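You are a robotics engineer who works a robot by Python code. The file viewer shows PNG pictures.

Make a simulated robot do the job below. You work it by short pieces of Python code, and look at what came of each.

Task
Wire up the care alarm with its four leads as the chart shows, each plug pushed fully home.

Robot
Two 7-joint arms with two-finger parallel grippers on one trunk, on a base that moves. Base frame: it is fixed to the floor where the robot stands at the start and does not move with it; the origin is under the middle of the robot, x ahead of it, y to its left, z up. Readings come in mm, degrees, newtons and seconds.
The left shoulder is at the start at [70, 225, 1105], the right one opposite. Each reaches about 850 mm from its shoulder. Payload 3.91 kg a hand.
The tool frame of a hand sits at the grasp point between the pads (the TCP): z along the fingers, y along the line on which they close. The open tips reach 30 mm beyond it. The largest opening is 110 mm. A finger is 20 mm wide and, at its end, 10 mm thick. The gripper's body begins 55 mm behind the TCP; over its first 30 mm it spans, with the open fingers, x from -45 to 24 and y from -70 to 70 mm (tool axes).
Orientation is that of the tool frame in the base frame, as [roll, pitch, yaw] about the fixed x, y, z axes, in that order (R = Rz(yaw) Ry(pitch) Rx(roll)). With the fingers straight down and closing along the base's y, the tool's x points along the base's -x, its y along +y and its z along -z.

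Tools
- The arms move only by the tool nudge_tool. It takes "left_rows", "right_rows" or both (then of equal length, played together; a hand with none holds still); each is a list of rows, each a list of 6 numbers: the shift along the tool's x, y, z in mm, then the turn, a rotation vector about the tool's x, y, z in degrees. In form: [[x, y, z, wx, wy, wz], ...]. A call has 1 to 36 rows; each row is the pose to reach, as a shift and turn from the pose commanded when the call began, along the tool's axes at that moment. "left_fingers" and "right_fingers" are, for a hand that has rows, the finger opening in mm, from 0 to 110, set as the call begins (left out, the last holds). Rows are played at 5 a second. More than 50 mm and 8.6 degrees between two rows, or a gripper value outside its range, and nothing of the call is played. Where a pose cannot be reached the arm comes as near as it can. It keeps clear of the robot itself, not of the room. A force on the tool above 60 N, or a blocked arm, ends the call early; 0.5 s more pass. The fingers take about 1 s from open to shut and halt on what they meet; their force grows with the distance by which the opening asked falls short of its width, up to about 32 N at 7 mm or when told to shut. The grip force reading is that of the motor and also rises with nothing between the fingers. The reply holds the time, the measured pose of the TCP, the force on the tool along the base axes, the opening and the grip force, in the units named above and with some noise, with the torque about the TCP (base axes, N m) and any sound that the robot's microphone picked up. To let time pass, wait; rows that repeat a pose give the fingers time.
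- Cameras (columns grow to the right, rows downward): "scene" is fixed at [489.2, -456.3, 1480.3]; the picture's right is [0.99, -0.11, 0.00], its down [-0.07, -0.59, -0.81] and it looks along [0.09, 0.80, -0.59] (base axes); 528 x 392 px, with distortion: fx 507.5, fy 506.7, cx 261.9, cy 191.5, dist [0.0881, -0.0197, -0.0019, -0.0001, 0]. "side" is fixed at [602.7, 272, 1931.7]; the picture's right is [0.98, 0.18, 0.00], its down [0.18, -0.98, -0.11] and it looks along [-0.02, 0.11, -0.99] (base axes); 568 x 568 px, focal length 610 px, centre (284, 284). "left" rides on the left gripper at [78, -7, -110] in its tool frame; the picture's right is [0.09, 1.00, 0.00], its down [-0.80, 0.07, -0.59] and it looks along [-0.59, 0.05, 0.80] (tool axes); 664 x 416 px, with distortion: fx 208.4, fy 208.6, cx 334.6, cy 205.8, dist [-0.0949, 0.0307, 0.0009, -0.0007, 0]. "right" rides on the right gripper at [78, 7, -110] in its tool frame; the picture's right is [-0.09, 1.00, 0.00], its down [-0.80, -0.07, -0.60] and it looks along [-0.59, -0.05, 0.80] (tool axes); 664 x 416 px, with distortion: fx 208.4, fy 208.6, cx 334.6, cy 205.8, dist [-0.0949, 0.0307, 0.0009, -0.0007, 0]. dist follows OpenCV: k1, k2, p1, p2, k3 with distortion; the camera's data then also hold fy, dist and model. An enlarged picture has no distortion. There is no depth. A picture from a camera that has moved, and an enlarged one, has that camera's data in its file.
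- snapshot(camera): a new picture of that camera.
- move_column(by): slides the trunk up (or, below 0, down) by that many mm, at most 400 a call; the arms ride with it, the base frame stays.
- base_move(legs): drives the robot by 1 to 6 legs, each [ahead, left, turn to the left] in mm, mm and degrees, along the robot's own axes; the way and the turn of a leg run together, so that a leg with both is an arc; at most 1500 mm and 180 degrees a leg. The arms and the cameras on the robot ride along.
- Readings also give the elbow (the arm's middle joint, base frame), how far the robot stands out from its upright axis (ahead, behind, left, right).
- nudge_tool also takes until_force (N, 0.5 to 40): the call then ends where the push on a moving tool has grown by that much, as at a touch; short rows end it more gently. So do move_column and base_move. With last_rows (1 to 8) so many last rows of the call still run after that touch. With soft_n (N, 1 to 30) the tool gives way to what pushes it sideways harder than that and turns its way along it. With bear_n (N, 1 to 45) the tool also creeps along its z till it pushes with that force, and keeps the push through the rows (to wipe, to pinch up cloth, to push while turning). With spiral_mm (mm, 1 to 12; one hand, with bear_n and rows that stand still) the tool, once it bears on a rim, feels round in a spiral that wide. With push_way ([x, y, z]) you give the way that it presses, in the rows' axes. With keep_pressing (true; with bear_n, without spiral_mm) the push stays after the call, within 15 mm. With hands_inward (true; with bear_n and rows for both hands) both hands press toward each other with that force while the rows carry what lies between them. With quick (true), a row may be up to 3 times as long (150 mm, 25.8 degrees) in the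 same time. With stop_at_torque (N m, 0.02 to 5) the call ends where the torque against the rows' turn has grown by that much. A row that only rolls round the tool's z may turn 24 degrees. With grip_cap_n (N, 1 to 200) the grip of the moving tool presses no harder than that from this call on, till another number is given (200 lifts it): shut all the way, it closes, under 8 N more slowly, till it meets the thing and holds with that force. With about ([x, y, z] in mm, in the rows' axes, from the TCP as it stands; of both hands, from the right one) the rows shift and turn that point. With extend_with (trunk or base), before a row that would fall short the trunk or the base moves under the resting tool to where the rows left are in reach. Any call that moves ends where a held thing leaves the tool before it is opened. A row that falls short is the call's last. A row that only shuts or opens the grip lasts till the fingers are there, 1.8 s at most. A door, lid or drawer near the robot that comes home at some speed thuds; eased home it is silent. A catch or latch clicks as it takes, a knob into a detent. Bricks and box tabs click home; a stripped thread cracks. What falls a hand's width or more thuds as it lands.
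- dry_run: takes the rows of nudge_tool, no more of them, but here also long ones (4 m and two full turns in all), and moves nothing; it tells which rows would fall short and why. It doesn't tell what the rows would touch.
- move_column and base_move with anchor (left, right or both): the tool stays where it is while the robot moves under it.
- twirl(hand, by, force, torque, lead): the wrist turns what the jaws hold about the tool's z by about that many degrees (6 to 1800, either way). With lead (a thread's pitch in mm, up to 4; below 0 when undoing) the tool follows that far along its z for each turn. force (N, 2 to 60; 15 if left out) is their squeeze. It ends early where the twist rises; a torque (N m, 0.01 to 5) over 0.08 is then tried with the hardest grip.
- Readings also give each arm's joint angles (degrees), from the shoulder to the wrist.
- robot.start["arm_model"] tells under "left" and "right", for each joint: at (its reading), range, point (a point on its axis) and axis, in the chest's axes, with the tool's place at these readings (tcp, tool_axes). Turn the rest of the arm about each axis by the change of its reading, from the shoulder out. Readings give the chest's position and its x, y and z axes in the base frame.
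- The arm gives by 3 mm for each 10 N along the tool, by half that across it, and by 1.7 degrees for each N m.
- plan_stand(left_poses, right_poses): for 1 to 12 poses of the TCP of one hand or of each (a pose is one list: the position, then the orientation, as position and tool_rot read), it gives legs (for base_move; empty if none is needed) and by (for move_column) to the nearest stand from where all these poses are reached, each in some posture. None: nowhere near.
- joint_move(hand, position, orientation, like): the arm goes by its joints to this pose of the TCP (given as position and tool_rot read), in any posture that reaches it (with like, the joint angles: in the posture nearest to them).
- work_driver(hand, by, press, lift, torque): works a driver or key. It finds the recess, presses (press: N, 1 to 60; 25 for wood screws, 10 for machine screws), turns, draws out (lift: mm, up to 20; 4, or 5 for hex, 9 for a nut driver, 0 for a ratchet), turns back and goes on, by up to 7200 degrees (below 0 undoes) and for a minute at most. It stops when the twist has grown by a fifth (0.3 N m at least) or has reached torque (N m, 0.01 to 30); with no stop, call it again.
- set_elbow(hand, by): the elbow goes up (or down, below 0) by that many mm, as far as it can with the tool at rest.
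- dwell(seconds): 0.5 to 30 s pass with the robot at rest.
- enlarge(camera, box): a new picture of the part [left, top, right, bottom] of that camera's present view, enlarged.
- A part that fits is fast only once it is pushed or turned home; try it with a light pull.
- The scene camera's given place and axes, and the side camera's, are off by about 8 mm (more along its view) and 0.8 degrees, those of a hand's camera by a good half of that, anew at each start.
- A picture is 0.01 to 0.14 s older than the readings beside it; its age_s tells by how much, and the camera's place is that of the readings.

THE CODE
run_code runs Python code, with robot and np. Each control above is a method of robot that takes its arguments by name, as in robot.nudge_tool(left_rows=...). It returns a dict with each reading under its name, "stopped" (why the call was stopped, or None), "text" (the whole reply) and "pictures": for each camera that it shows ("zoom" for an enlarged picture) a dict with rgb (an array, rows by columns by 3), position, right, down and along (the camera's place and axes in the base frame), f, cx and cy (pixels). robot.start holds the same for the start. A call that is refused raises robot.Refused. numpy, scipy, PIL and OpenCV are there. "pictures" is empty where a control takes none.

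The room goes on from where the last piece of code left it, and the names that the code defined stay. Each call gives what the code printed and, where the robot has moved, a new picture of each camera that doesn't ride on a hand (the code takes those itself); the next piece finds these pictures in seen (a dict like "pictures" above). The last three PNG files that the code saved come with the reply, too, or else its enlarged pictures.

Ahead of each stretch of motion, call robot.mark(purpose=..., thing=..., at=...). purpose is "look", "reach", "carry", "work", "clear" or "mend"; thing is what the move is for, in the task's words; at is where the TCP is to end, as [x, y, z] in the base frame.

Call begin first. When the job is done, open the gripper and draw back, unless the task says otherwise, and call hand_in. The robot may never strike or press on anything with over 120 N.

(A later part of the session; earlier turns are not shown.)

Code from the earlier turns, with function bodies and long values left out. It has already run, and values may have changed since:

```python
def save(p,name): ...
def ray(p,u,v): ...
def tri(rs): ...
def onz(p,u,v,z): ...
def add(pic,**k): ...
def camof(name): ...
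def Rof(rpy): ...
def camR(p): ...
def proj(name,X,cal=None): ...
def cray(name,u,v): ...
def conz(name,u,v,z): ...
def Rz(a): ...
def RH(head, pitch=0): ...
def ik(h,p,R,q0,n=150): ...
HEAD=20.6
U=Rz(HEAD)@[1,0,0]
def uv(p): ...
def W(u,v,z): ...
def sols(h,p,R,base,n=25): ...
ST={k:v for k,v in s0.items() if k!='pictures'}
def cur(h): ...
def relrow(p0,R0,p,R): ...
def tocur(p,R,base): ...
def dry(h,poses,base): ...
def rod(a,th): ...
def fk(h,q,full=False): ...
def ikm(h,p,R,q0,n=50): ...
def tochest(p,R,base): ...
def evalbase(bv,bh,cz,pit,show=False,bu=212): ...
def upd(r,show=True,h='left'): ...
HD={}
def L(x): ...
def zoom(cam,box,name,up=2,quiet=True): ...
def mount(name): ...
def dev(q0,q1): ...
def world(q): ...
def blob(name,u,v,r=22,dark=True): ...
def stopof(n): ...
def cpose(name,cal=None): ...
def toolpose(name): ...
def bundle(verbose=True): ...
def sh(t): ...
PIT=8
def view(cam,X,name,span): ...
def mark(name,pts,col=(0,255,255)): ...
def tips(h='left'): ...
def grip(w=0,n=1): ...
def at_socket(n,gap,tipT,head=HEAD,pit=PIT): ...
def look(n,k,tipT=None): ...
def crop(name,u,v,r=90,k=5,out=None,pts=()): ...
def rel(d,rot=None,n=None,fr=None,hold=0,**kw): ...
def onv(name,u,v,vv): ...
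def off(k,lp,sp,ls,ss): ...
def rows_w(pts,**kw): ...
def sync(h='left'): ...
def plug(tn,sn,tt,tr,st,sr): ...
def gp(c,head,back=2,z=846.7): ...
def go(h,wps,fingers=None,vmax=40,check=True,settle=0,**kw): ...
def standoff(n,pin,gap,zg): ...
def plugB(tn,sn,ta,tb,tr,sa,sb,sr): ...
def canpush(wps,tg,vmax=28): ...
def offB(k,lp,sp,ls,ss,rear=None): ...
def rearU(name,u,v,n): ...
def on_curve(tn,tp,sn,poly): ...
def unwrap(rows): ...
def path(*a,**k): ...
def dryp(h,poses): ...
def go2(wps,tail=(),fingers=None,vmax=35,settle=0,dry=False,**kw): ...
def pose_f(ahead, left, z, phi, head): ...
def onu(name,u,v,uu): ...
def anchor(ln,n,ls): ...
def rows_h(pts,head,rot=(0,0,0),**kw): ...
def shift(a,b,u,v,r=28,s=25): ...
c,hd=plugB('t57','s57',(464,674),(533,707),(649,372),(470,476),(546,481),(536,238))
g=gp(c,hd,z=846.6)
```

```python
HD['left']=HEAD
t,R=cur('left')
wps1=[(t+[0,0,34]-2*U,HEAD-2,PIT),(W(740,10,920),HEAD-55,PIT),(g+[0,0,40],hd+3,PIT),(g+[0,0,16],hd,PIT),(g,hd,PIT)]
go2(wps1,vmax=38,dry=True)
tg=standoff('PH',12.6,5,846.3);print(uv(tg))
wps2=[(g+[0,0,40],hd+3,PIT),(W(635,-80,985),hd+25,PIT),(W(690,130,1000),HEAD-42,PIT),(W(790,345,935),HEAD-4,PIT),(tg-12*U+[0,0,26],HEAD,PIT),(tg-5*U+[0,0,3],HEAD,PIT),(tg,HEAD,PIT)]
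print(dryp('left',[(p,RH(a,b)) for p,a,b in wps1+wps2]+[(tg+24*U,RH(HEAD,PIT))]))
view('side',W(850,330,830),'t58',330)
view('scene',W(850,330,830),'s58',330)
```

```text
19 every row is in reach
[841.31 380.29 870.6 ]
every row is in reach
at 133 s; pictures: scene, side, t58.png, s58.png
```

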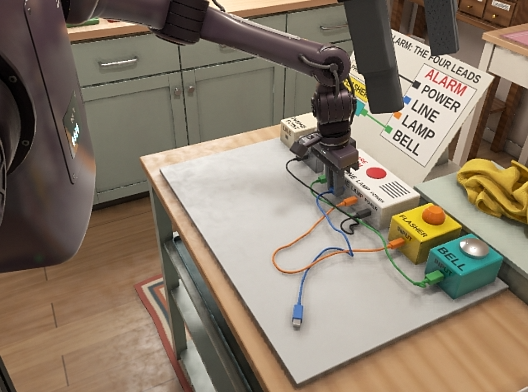

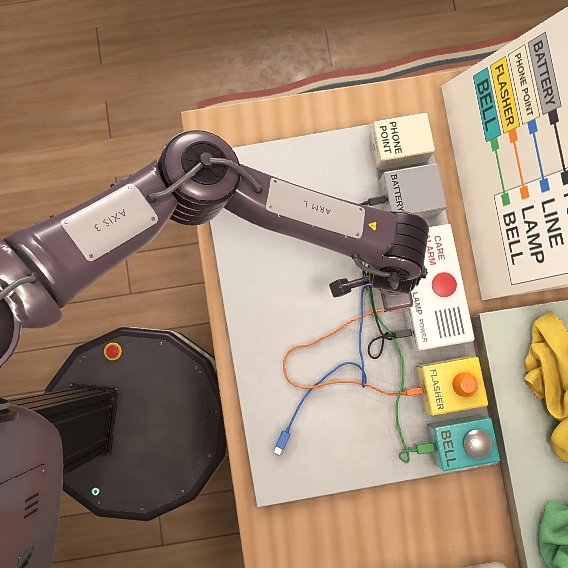

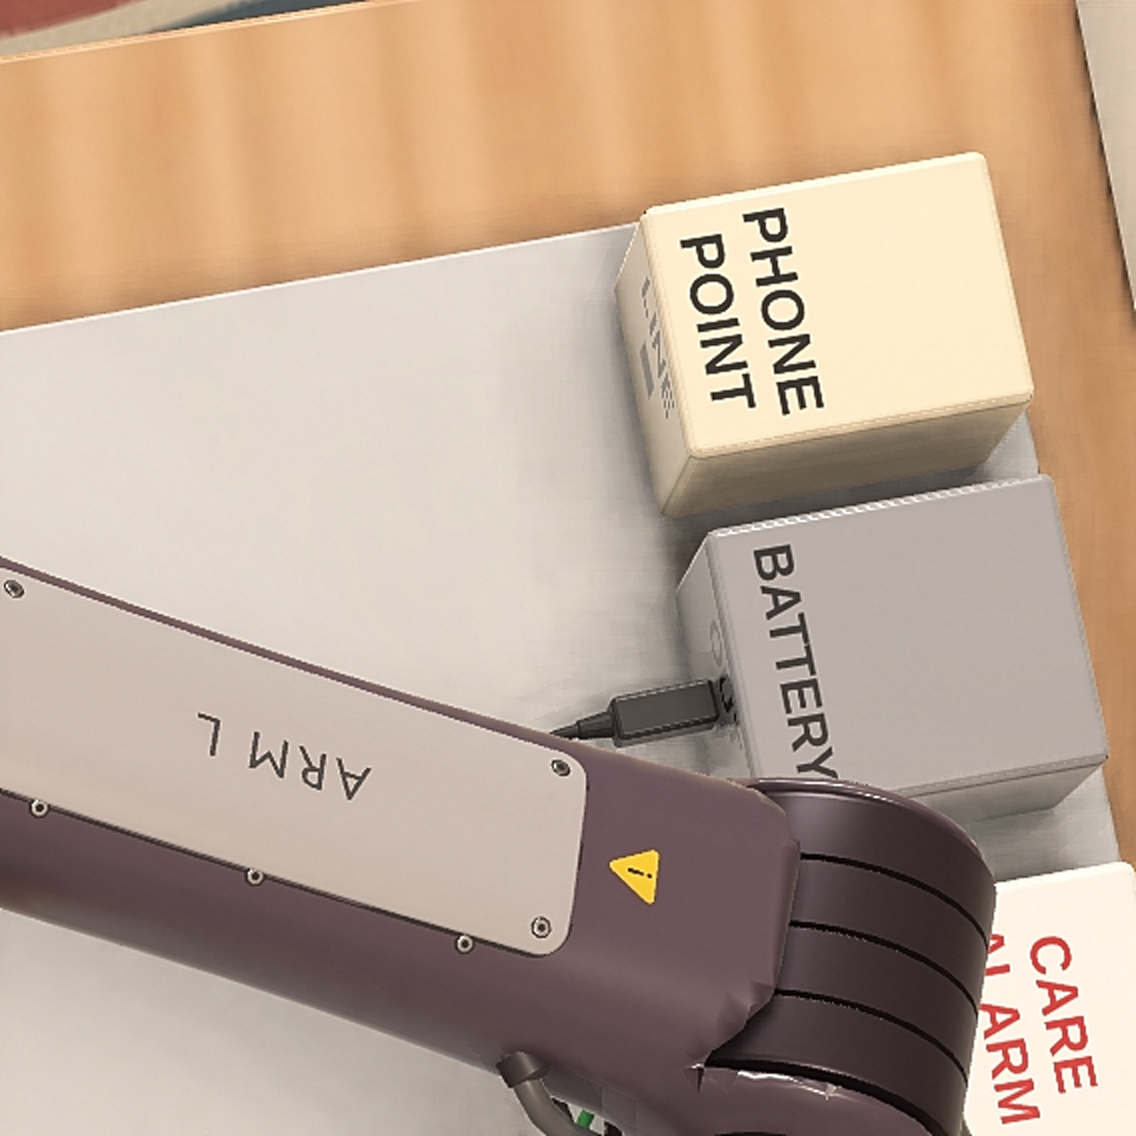

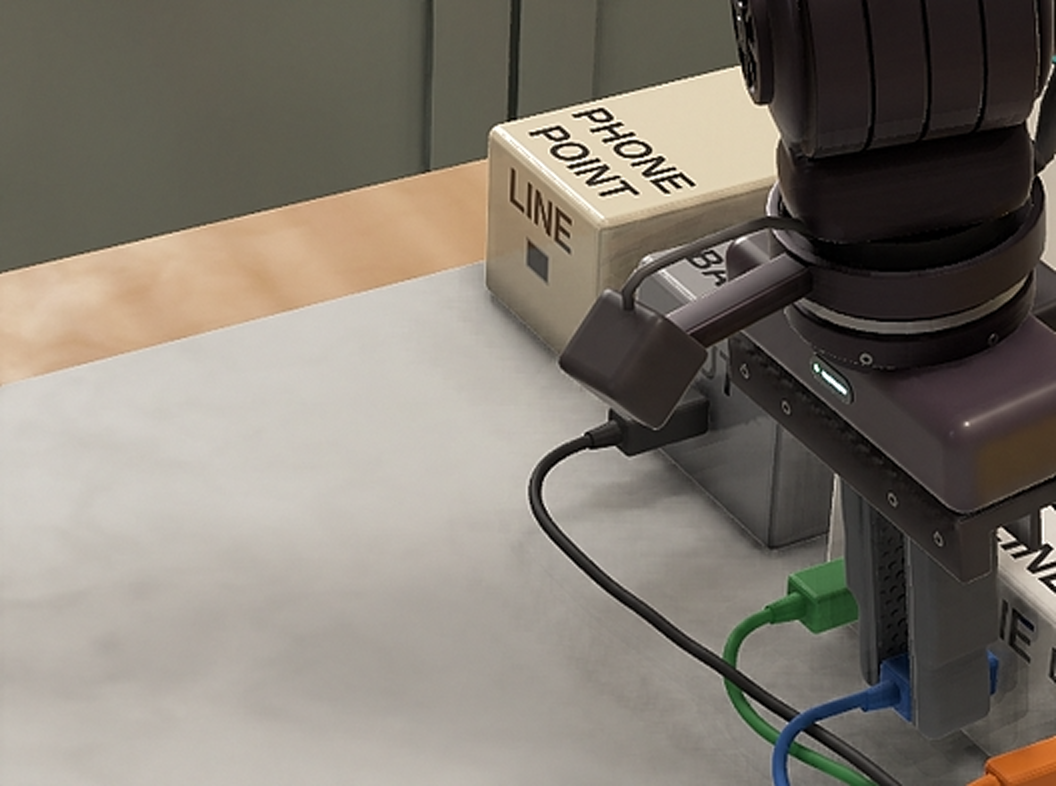

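```python
t,R=cur('left')
robot.mark(purpose='clear',thing='blue lead, plug in the alarm LINE socket',at=L(t+[0,0,34]))
grip(27);sync()
t,R=cur('left');HD['left']=HEAD
wps1=[(t+[0,0,34]-2*U,HEAD-2,PIT),(W(740,10,920),HEAD-55,PIT),(g+[0,0,40],hd+3,PIT),(g+[0,0,16],hd,PIT),(g,hd,PIT)]
robot.mark(purpose='reach',thing='blue lead, free plug',at=L(g))
r=go2(wps1,vmax=38)
view('left',c,'l59',90)
view('scene',W(760,40,820),'s59',400)
```

```text
stop: None | t 133.8 | uvz [855.46 130.35 867.2 ] rot [-179.7, 8.0, -159.3] F [-0.05  0.44  0.  ] w 26.9 g 0.1 q [57.5, 45.6, -74.7, 58.9, -62.7, -17.0, 111.1]
    {'left_mean force': [1.36, -0.28, -0.66], 'right_mean force': [0.18, 0.23, -0.23], "left joints allow a turn about the tool's z of": [320.0, -320.0]}
stop: None | t 138.6 | uvz [ 625.39 -111.68  846.3 ] rot [179.9, 7.9, 74.7] F [0.  0.  0.9] w 26.9 g 0.0 q [60.3, 30.1, -94.9, 88.7, -63.7, -18.5, 32.5]
    {"left joints allow a turn about the tool's z of": [230.0, -150.0]}
   at [ 625.34 -111.78  846.46] aim [ 625.03 -110.05  846.6 ]
at 139 s; pictures: scene, side, l59.png, s59.png
```

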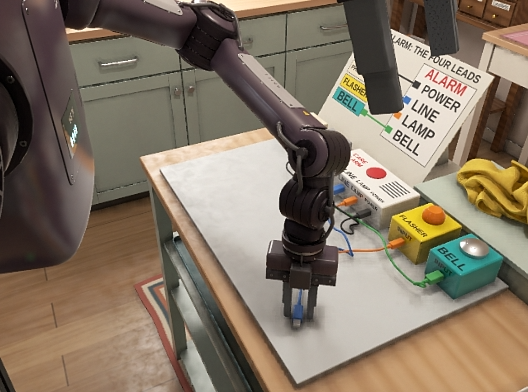

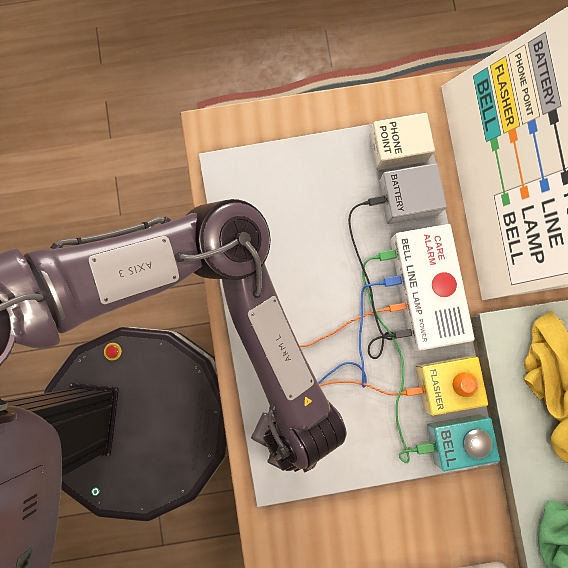

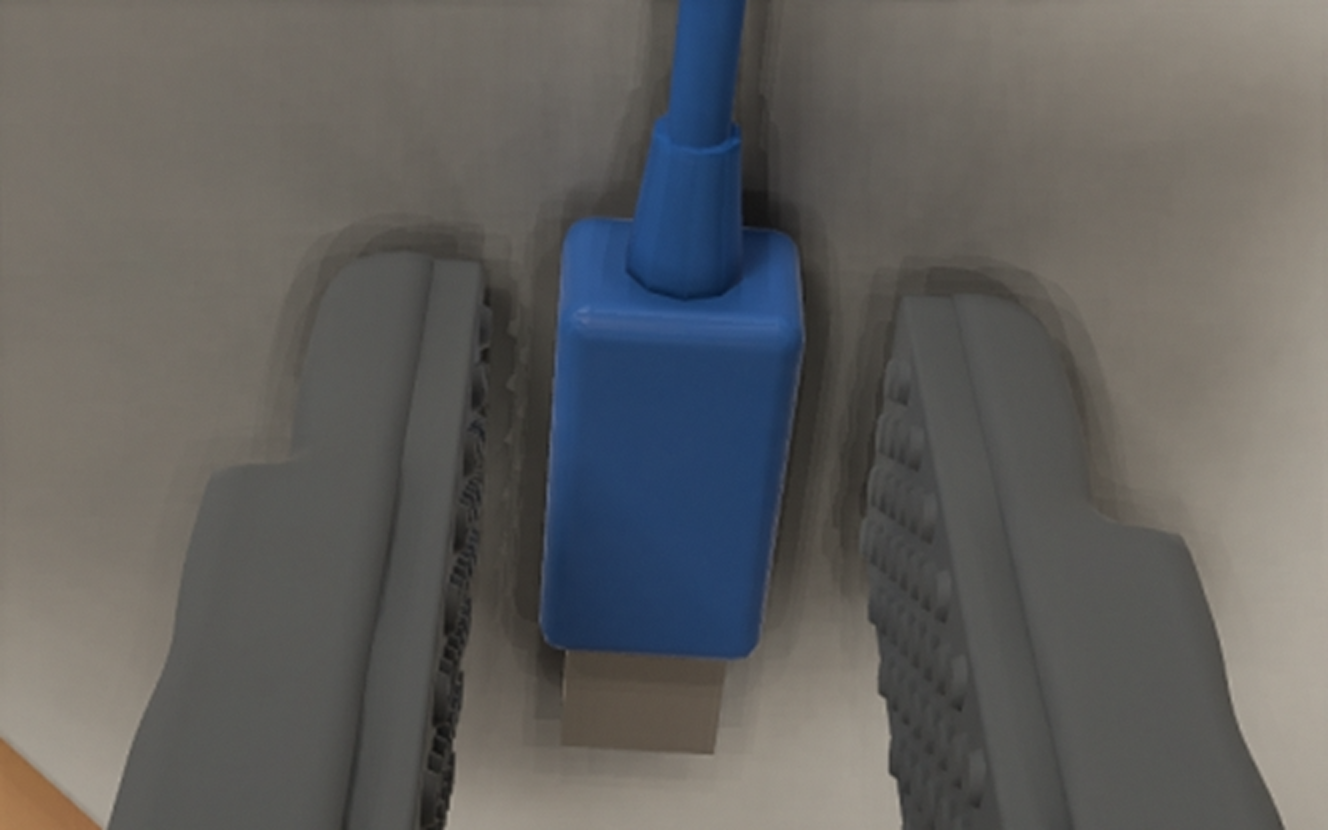

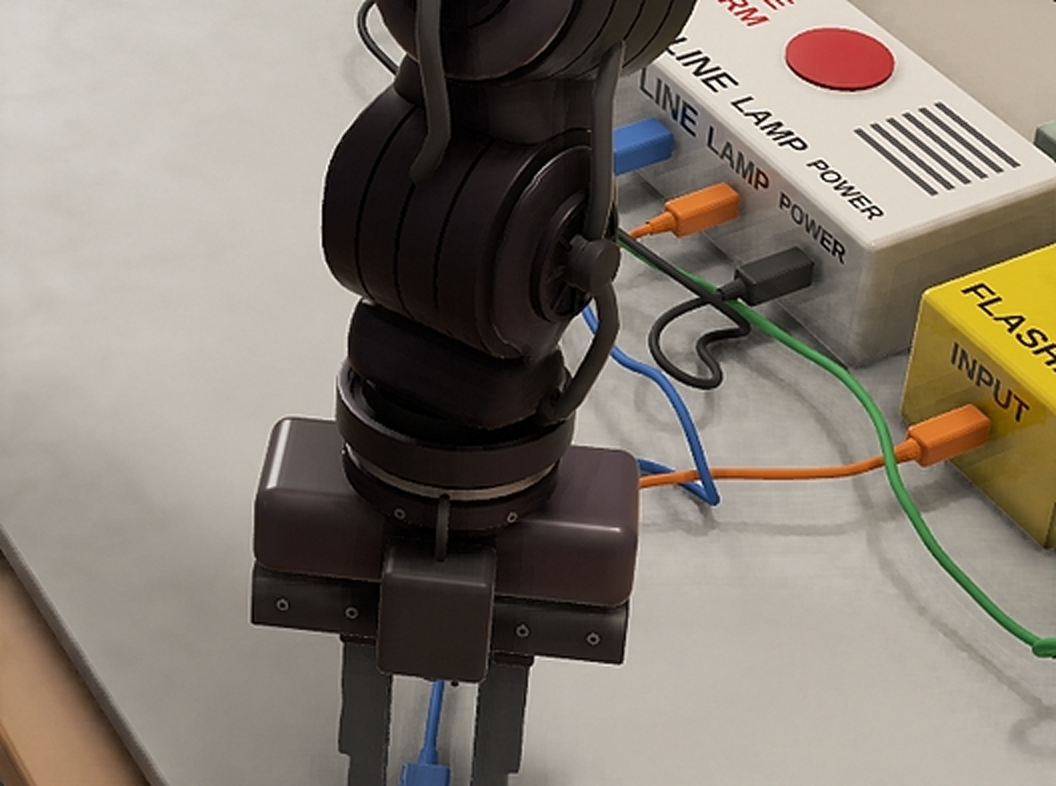

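```python
upd(robot.nudge_tool(left_rows=[[0]*6]*4,left_fingers=0));t,R=sync();print(uv(t))
zg=t[2]
tg=standoff('PH',12.6,5,zg-.3)+1.0*U
HD['left']=hd
w2=[(t+[0,0,40],hd+3,PIT),(W(635,-80,985),hd+25,PIT),(W(690,130,1000),HEAD-42,PIT),(W(735,250,975),HEAD-18,PIT)]
if 14<ST['left_width']<16:
    robot.mark(purpose='carry',thing='blue lead, plug to the PHONE POINT socket',at=L(tg))
    r=go('left',w2,vmax=28)
    view('scene',W(740,90,870),'s60',520)
    view('side',W(740,90,870),'t60',520)
```

```text
stop: None | t 140.2 | uvz [ 625.44 -111.27  846.7 ] rot [-180.0, 7.9, 74.7] F [-0.05  0.44 -0.5 ] w 14.7 g 31.8 q [60.3, 30.2, -94.9, 88.7, -63.7, -18.5, 32.5]
    {'left_mean force': [-0.07, 0.07, -0.01], 'right_mean force': [-0.14, -0.14, -0.16], "left joints allow a turn about the tool's z of": [230.0, -150.0]}
[ 625.39 -111.38  846.83]
stop: None | t 145.2 | uvz [733.64 251.34 975.9 ] rot [179.7, 7.8, -177.5] F [-0.49 -0.46  0.  ] w 14.7 g 32.3 q [72.0, 85.4, -89.9, 101.2, -64.9, -6.8, 101.6]
    {"left joints allow a turn about the tool's z of": [270.0, -70.0]}
   at [733.37 251.78 975.57] aim [735. 250. 975.]
at 145 s; pictures: scene, side, s60.png, t60.png
```

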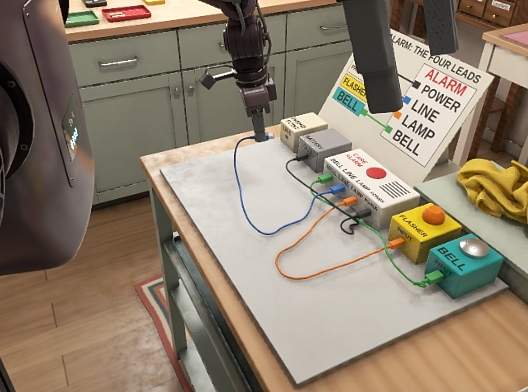

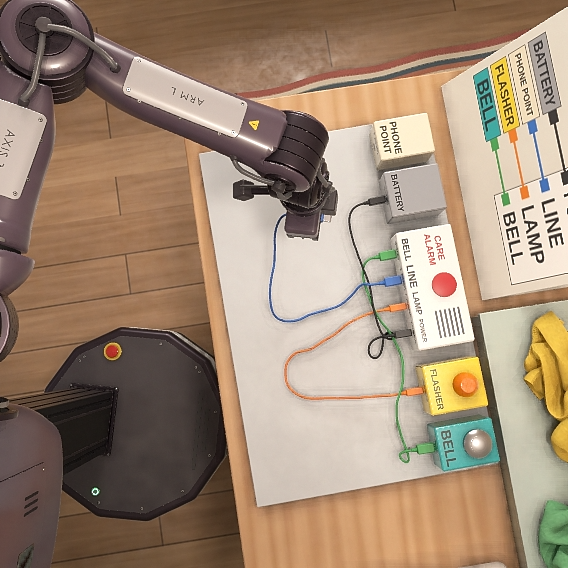

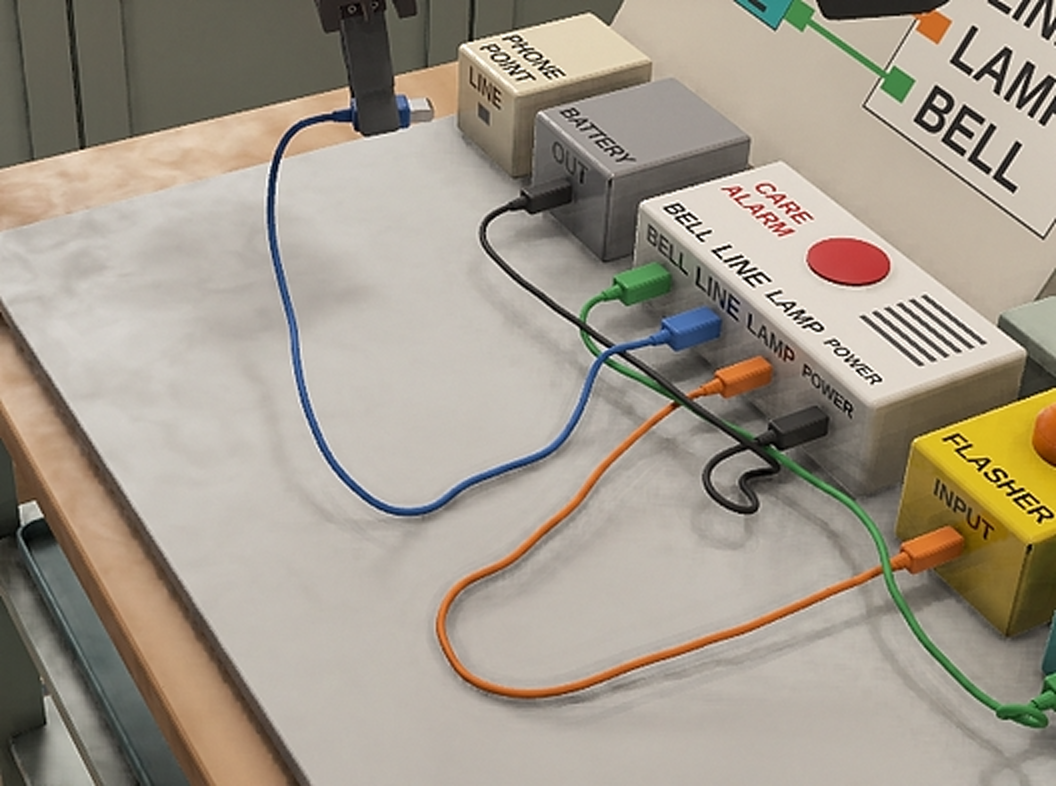

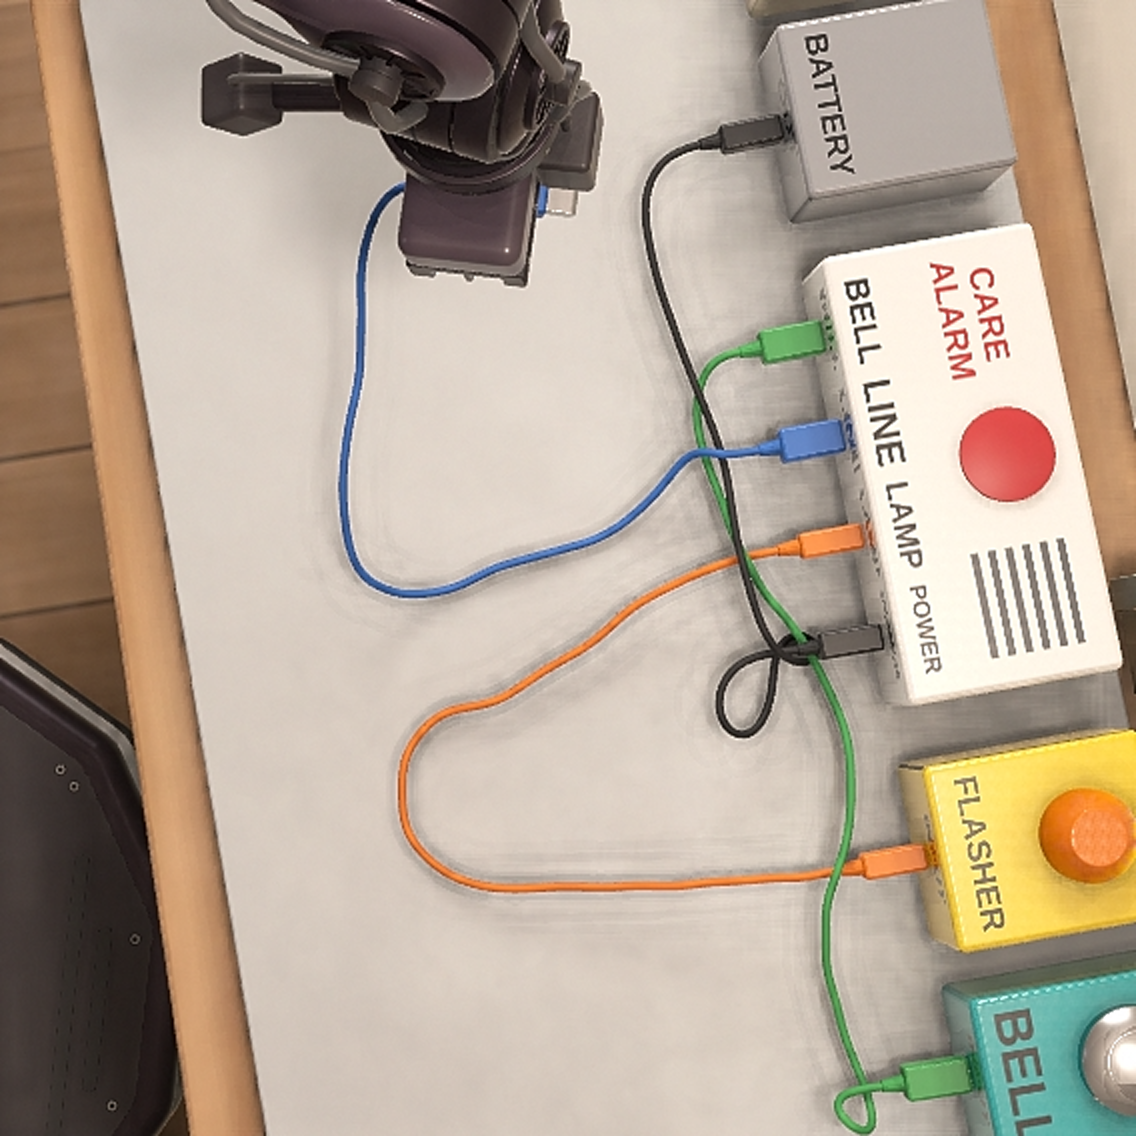

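```python
w3=[(W(795,350,928),HEAD-4,PIT),(tg-12*U+[0,0,22],HEAD,PIT),(tg-5*U+[0,0,3],HEAD,PIT),(tg,HEAD,PIT)]
if canpush(w3,tg):
    r=go('left',w3,vmax=28,settle=1)
    look('PH',61)
```

```text
9 every row is in reach
stop: None | t 147.6 | uvz [843.91 379.01 869.5 ] rot [-179.7, 8.0, -159.3] F [-0.86 -0.85 -0.6 ] w 14.7 g 32.4 q [63.6, 58.8, -94.9, 39.7, -53.1, 11.9, 91.5]
    {"left joints allow a turn about the tool's z of": [290.0, -340.0]}
   at [844.01 379.34 869.87] aim [842.31 380.29 870.83]
l61 [[649.3, 534.6]]
s61 [[606.9, 369.8]]
at 148 s; pictures: scene, side, l61.png, s61.png
```

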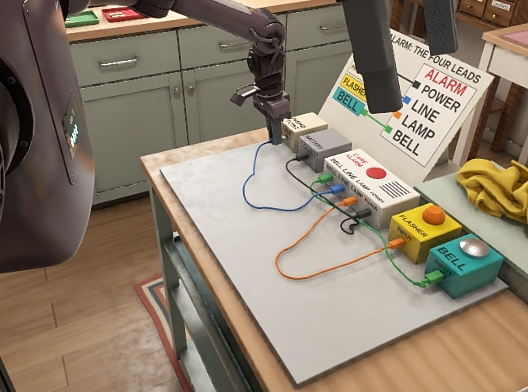

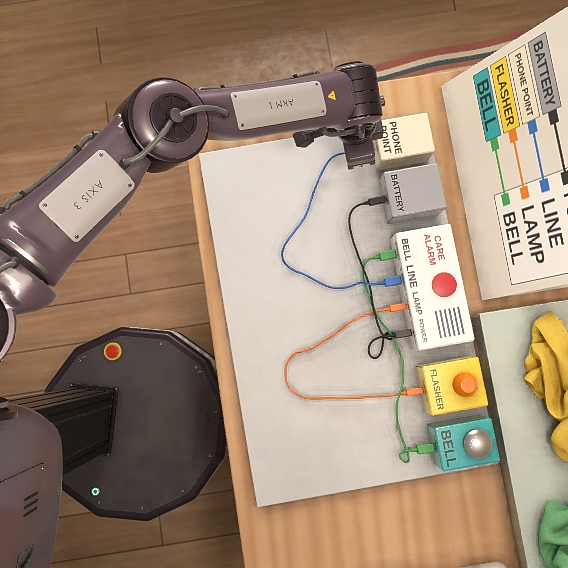

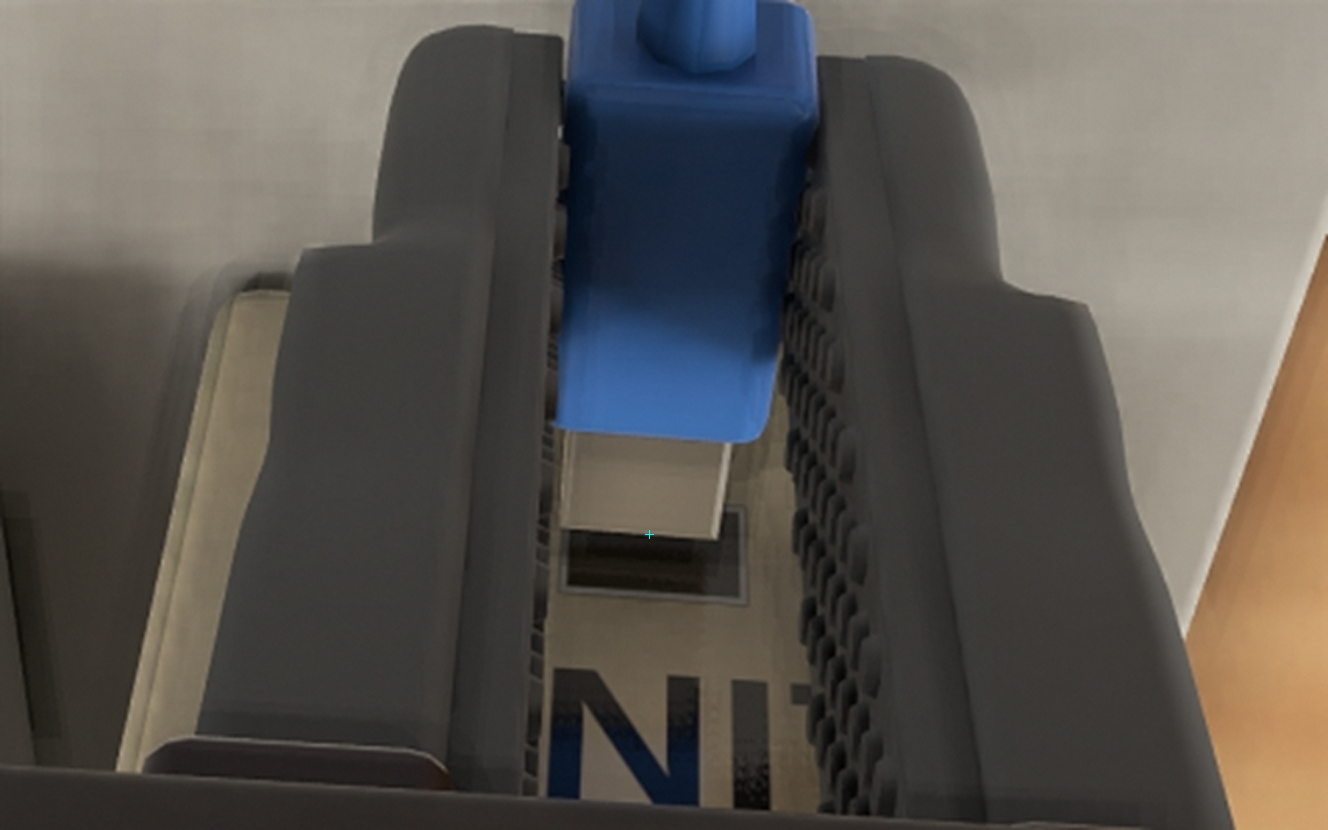

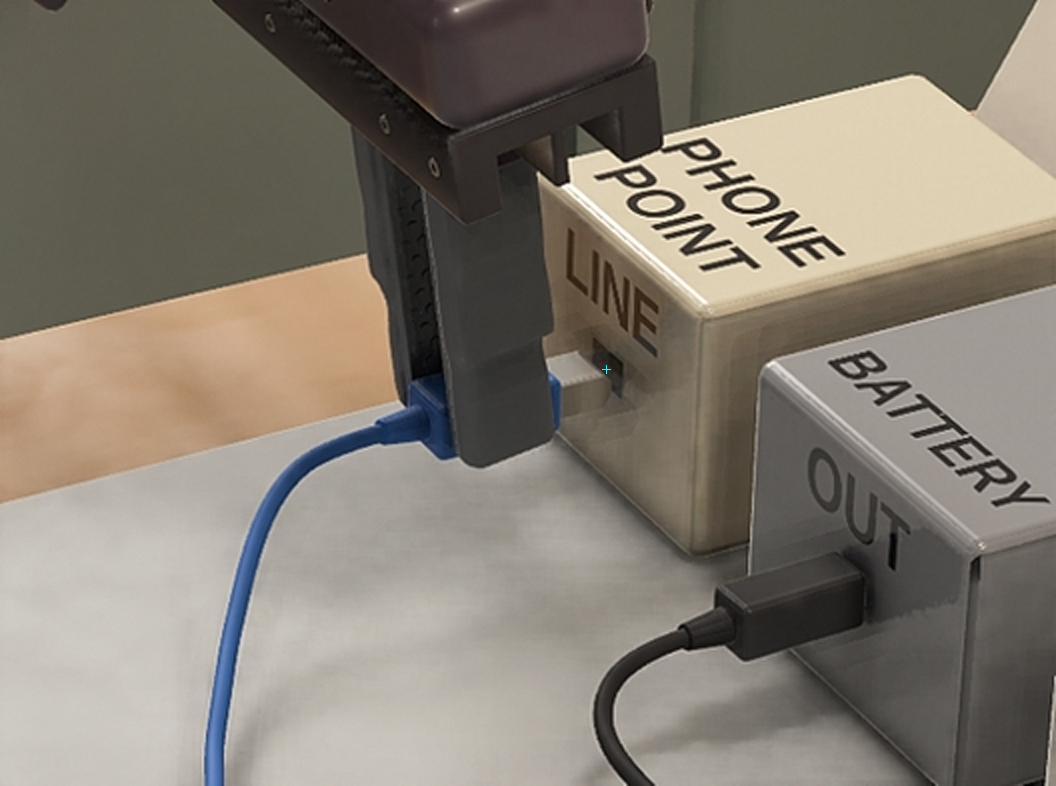

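```python
crop('l61',650,540,130,4);crop('s61',595,375,60,9)
```

```text
l61 origin 520 442 scale 4
s61 origin 535 330 scale 9
at 148 s; pictures: l61_c.png, s61_c.png
```

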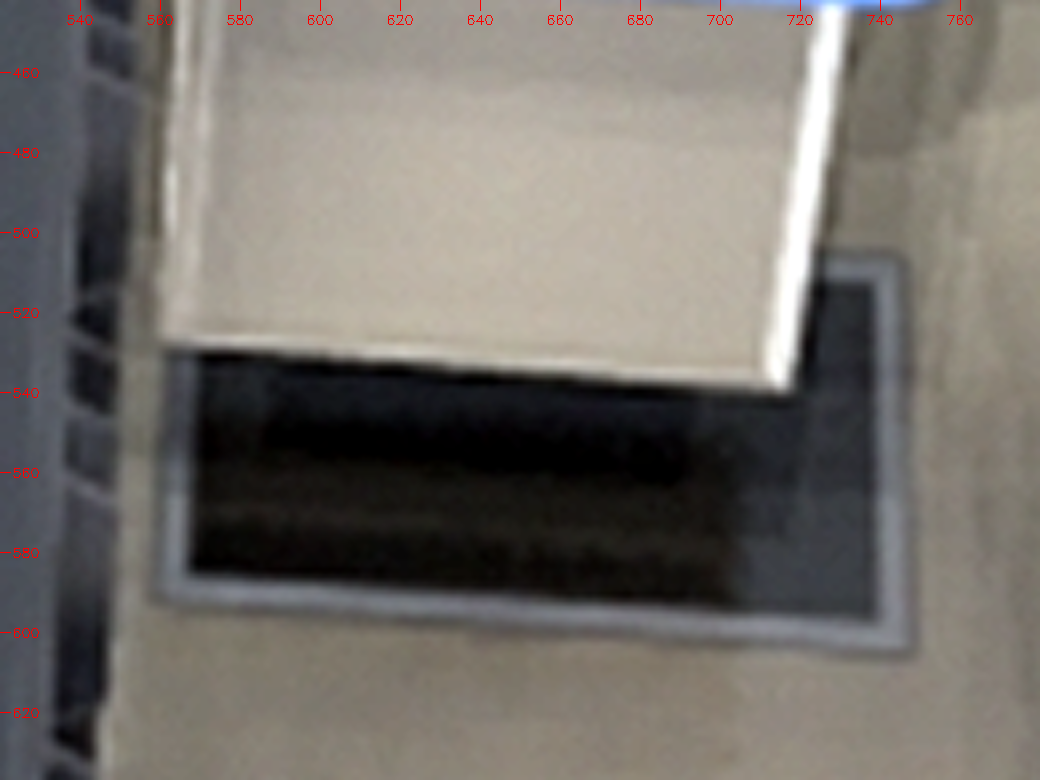

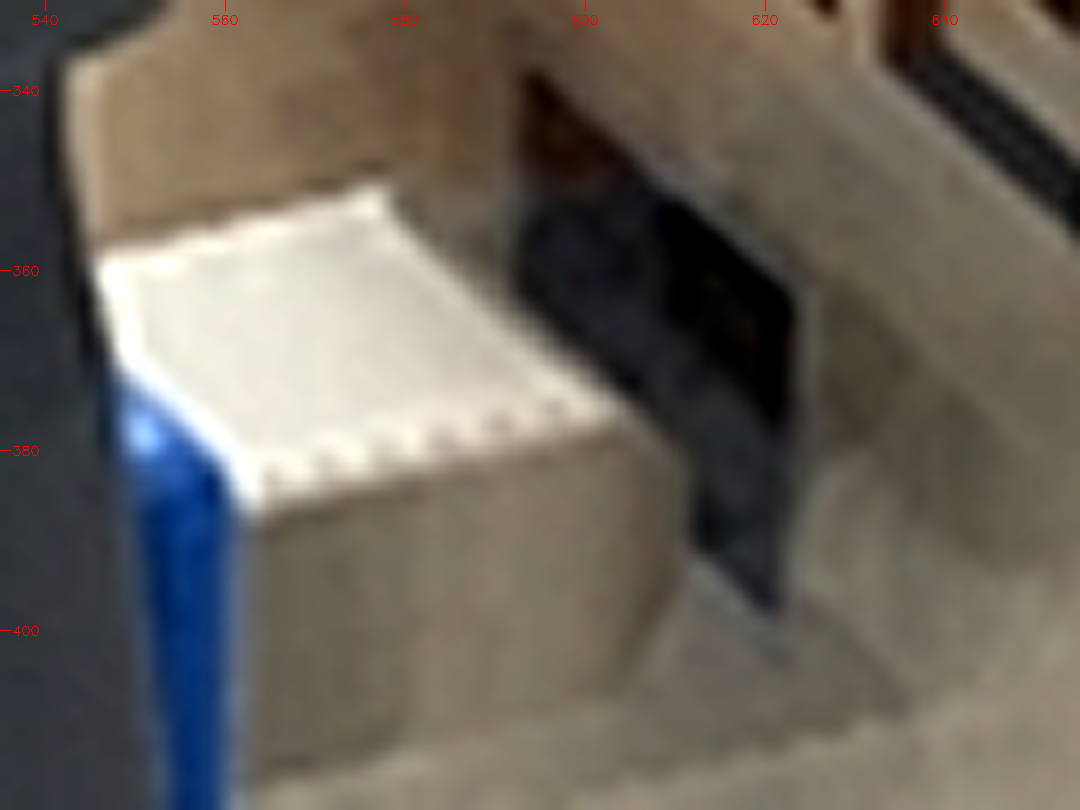

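```python
d=offB(61,[(560.5,528),(718,539.5)],[(604.4,376.7),(577.8,350.5)],[(567,585),(739,597)],[(623.3,363.9),(593,337.2)],rear=(378,432))
```

```text
[876.25 373.75 845.97] 0.56
   [876.14 385.36 846.37] 0.39
   [881.17 374.57 847.26] 0.38
   [881.03 387.43 847.37] 0.41
rear [824.27 379.55 842.46] pitch -0.3247576693773753
head->socket [4.9  1.44 0.65]
at 148 s; pictures: none, as the robot has not moved
```

```python
gap=d[0]-2; dv=d[1]-.25; dz=d[2]+.1
t,R=cur('left');t_in=t.copy()
robot.mark(purpose='work',thing='blue plug, push home in the PHONE POINT socket',at=L(t+W(gap+13.5,dv,dz)))
r=rows_w([(gap*.3,dv*.8,dz*.8),(gap-1,dv,dz)]+[(gap+u,dv,dz) for u in (.5,2,3.5,5)],until_force=9)
look('PH',62)
```

```text
stop: stopped in row 6 (left hand): the force on the tool changed by as much as was asked; the commanded pose now lies on the row's line, as far along as the tool got | t 149.2 | uvz [848.23 380.27 871.2 ] rot [-179.7, 8.0, -159.2] F [0.46 0.36 0.1 ] w 14.7 g 31.9 q [64.0, 57.1, -95.3, 36.7, -53.4, 12.8, 90.7]
    {"left joints allow a turn about the tool's z of": [290.0, -330.0], 'stopped in row 6 (left hand)': "the force on the tool changed by as much as was asked; the commanded pose now lies on the row's line, as far along as the tool got"}
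   moved [4.47 1.24 0.89] asked (np.float64(7.904719317164859), np.float64(1.1935429420056303), np.float64(0.7486098194735632)) now [848.48 380.58 870.76] [-179.68    8.07 -159.27] M [0.03, -0.04, 0.04] meanF [0. 0. 0.]
l62 [[650.1, 535.1]]
s62 [[606.9, 369.8]]
at 149 s; pictures: scene, side, l62.png, s62.png
```

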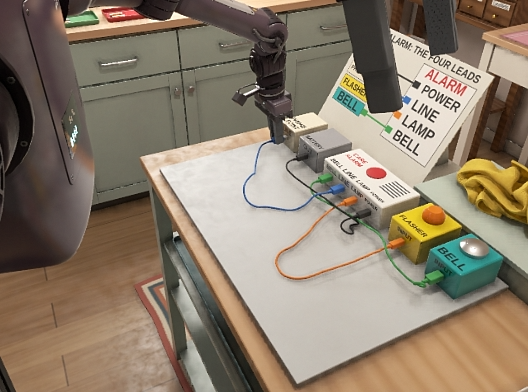

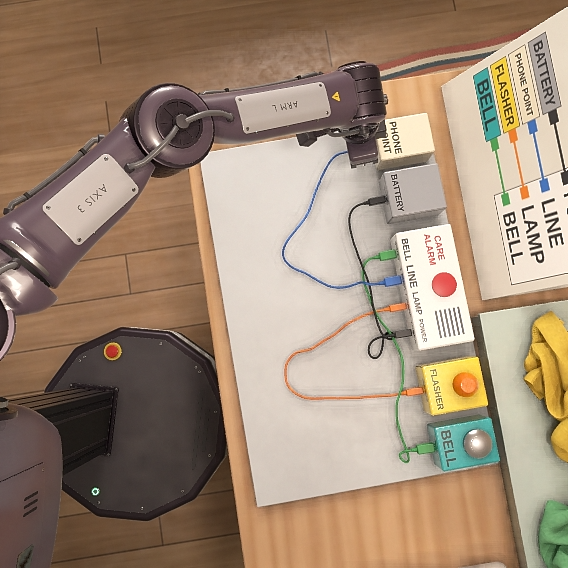

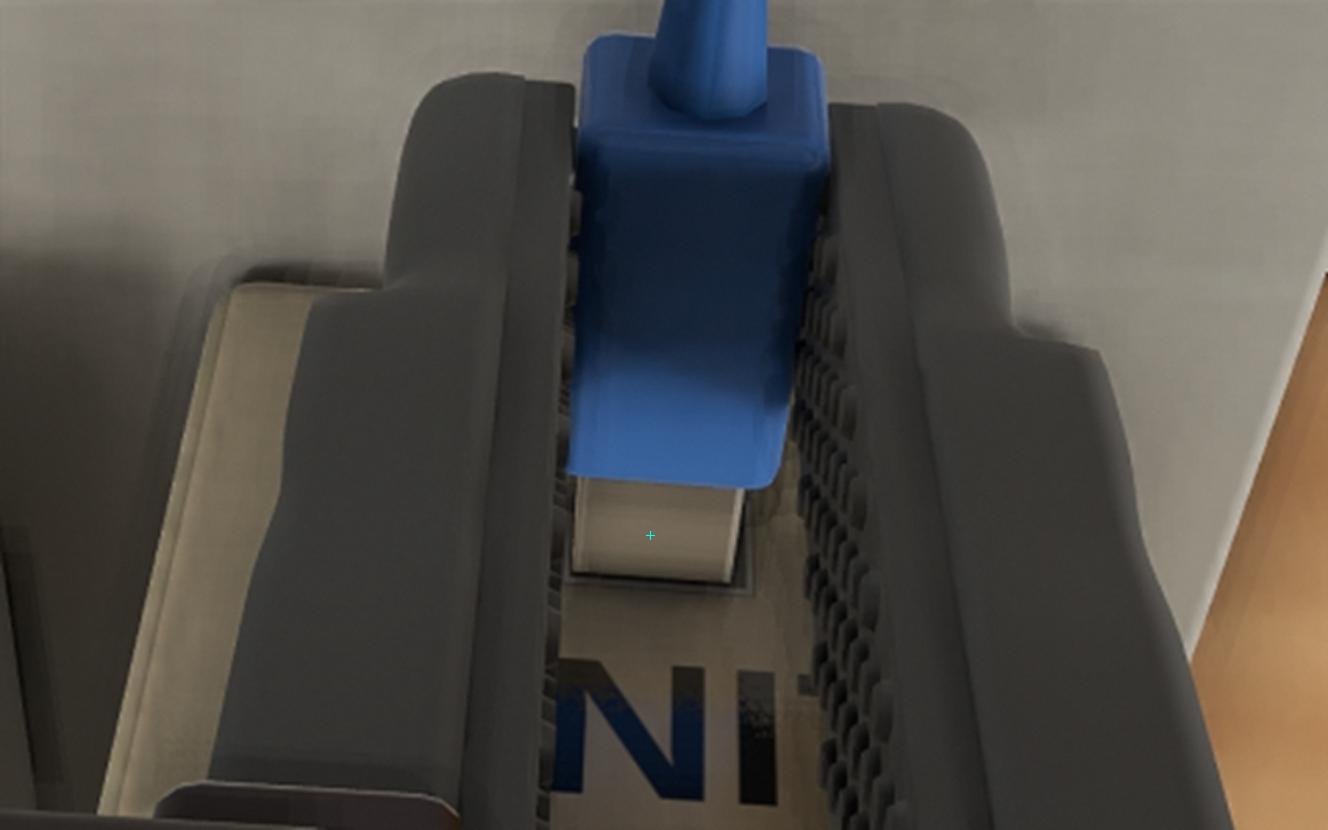

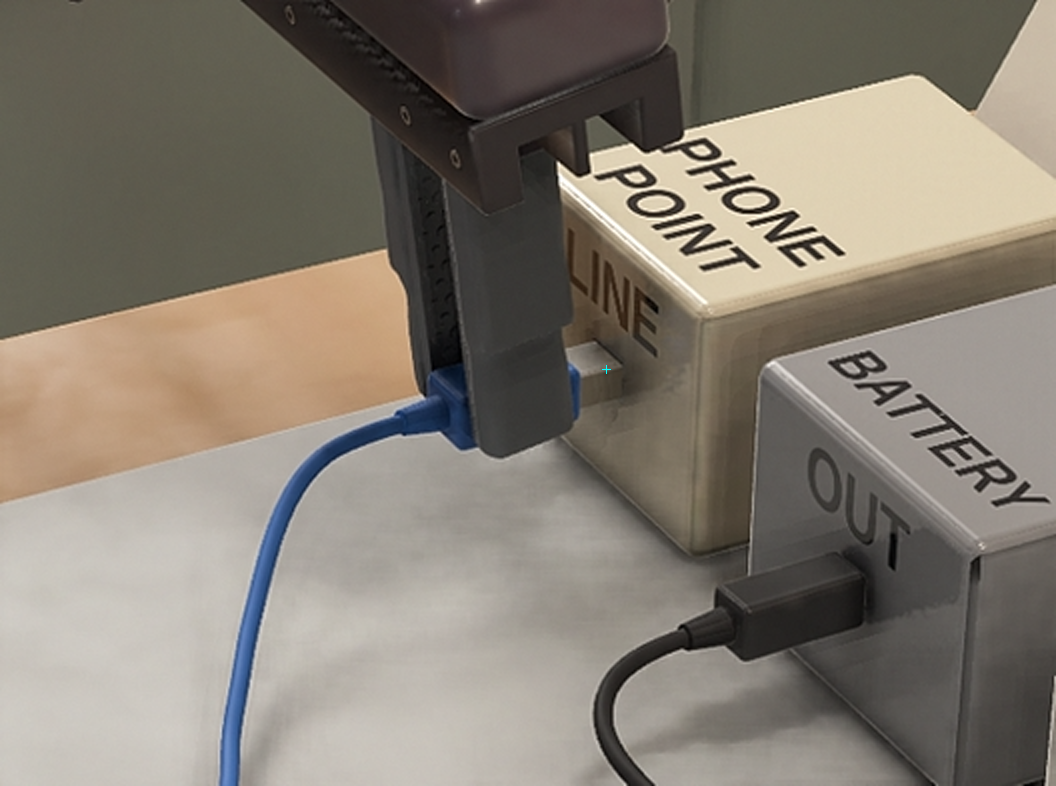

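```python
crop('l62',655,545,130,4);crop('s62',600,372,60,9);print(r['text'])
```

```text
l62 origin 525 447 scale 4
s62 origin 540 327 scale 9
clock: 149.2
left_position: [660.2, 654.4, 871.2]
left_tool_rot: [-179.7, 8.0, -159.2]
left_contact_force: [0.3, 0.5, 0.1]
left_moment: [0.03, -0.04, 0.04]
left_width: 14.7
left_grasp_force: 31.9
left_joint angles: [64.0, 57.1, -95.3, 36.7, -53.4, 12.8, 90.7]
left_elbow: [414.5, 487.4, 1260.2]
right_position: [638.9, -112.1, 1370.5]
right_tool_rot: [-179.9, 19.9, 140.1]
right_contact_force: [0.8, 0.4, -0.5]
right_moment: [0.05, 0.02, 0.02]
right_width: 110.2
right_grasp_force: 0.1
right_joint angles: [170.2, 20.1, -126.8, 113.9, -78.2, 49.3, -154.4]
right_elbow: [383.9, -300.4, 1620.2]
left joints allow a turn about the tool's z of: [290.0, -330.0]
trunk travel left (down, up): [-836.0, 104.0]
robot x, y, heading: [224.0, 4.2, 5.4]
stands out: [532.0, 265.0, 670.0, 382.0]
chest position: [230.7, 3.5, 1340.6]
chest axes: [[0.9959, 0.0903, -0.0032], [-0.0903, 0.9959, -0.002], [0.003, 0.0022, 1.0]]
stopped in row 6 (left hand): the force on the tool changed by as much as was asked; the commanded pose now lies on the row's line, as far along as the tool got
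at 149 s; pictures: l62_c.png, s62_c.png
```

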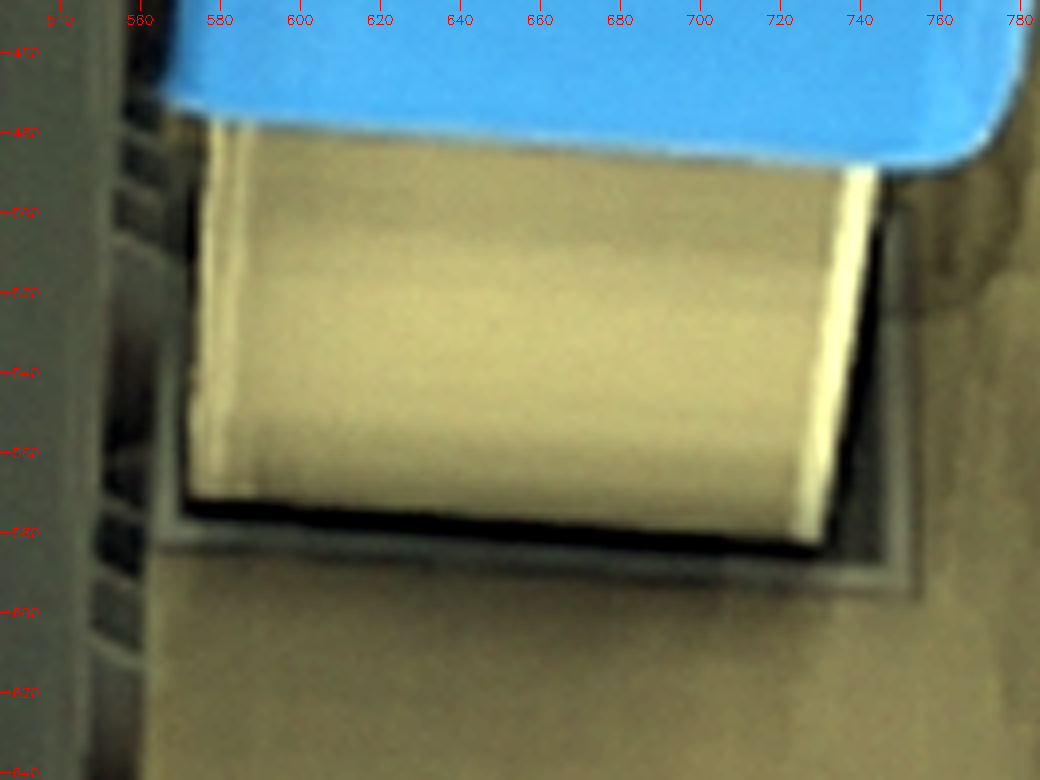

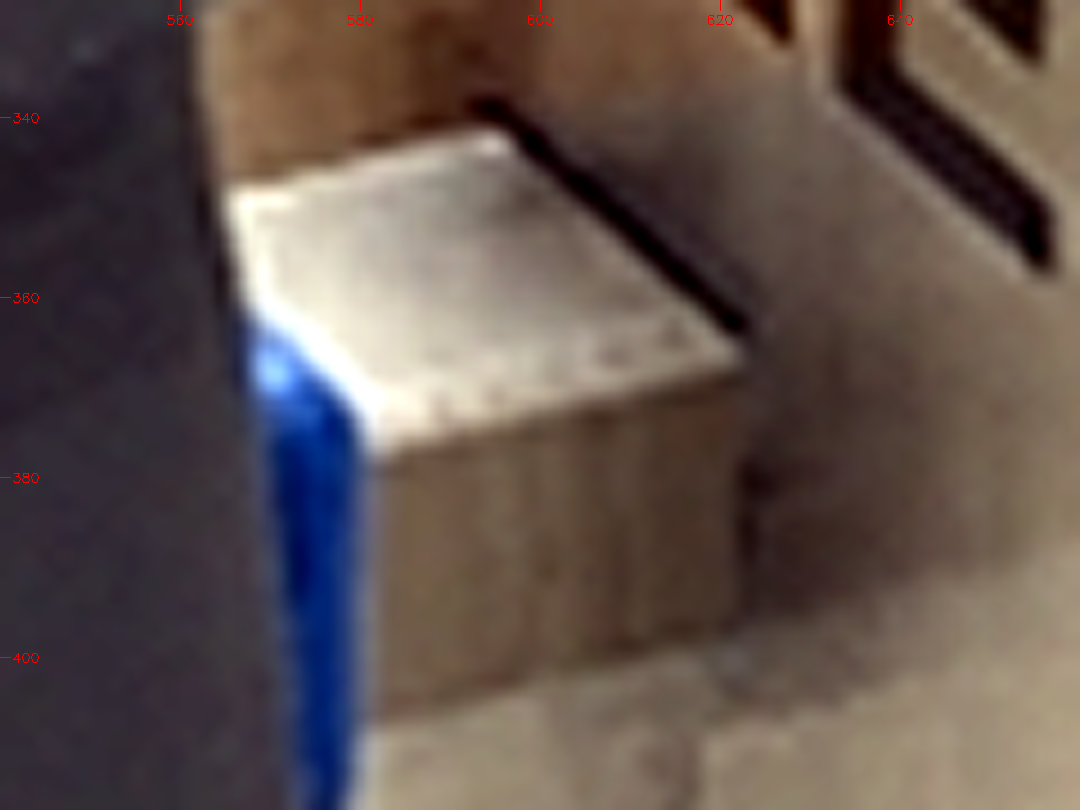

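```python
r=rows_w([(0,.6,.35)]+[(u,.6,.4) for u in (1.2,3,5,7,9,10.5,12,13.3,14.5)],until_force=16)
print([l for l in r['text'].split('\n') if 'sound' in l or 'heard' in l or 'stopped' in l])
look('PH',63)
```

```text
stop: None | t 151.5 | uvz [860.29 380.23 871.8 ] rot [-179.6, 7.2, -159.4] F [-8.63 -0.5  -1.6 ] w 14.7 g 32.0 q [65.1, 49.7, -99.0, 24.0, -55.0, 18.8, 87.8]
    {"left joints allow a turn about the tool's z of": [290.0, -100.0], 'heard': 'snap'}
   moved [12.07  0.08  0.54] asked (14.5, 0.6, 0.4) now [860.55 380.66 871.29] [-179.62    7.26 -159.41] M [-0.08, 0.19, 0.01] meanF [0. 0. 0.]
['heard: snap']
l63 [[649.4, 548.6]]
s63 [[606.9, 369.8]]
at 151 s; pictures: scene, side, l63.png, s63.png
```

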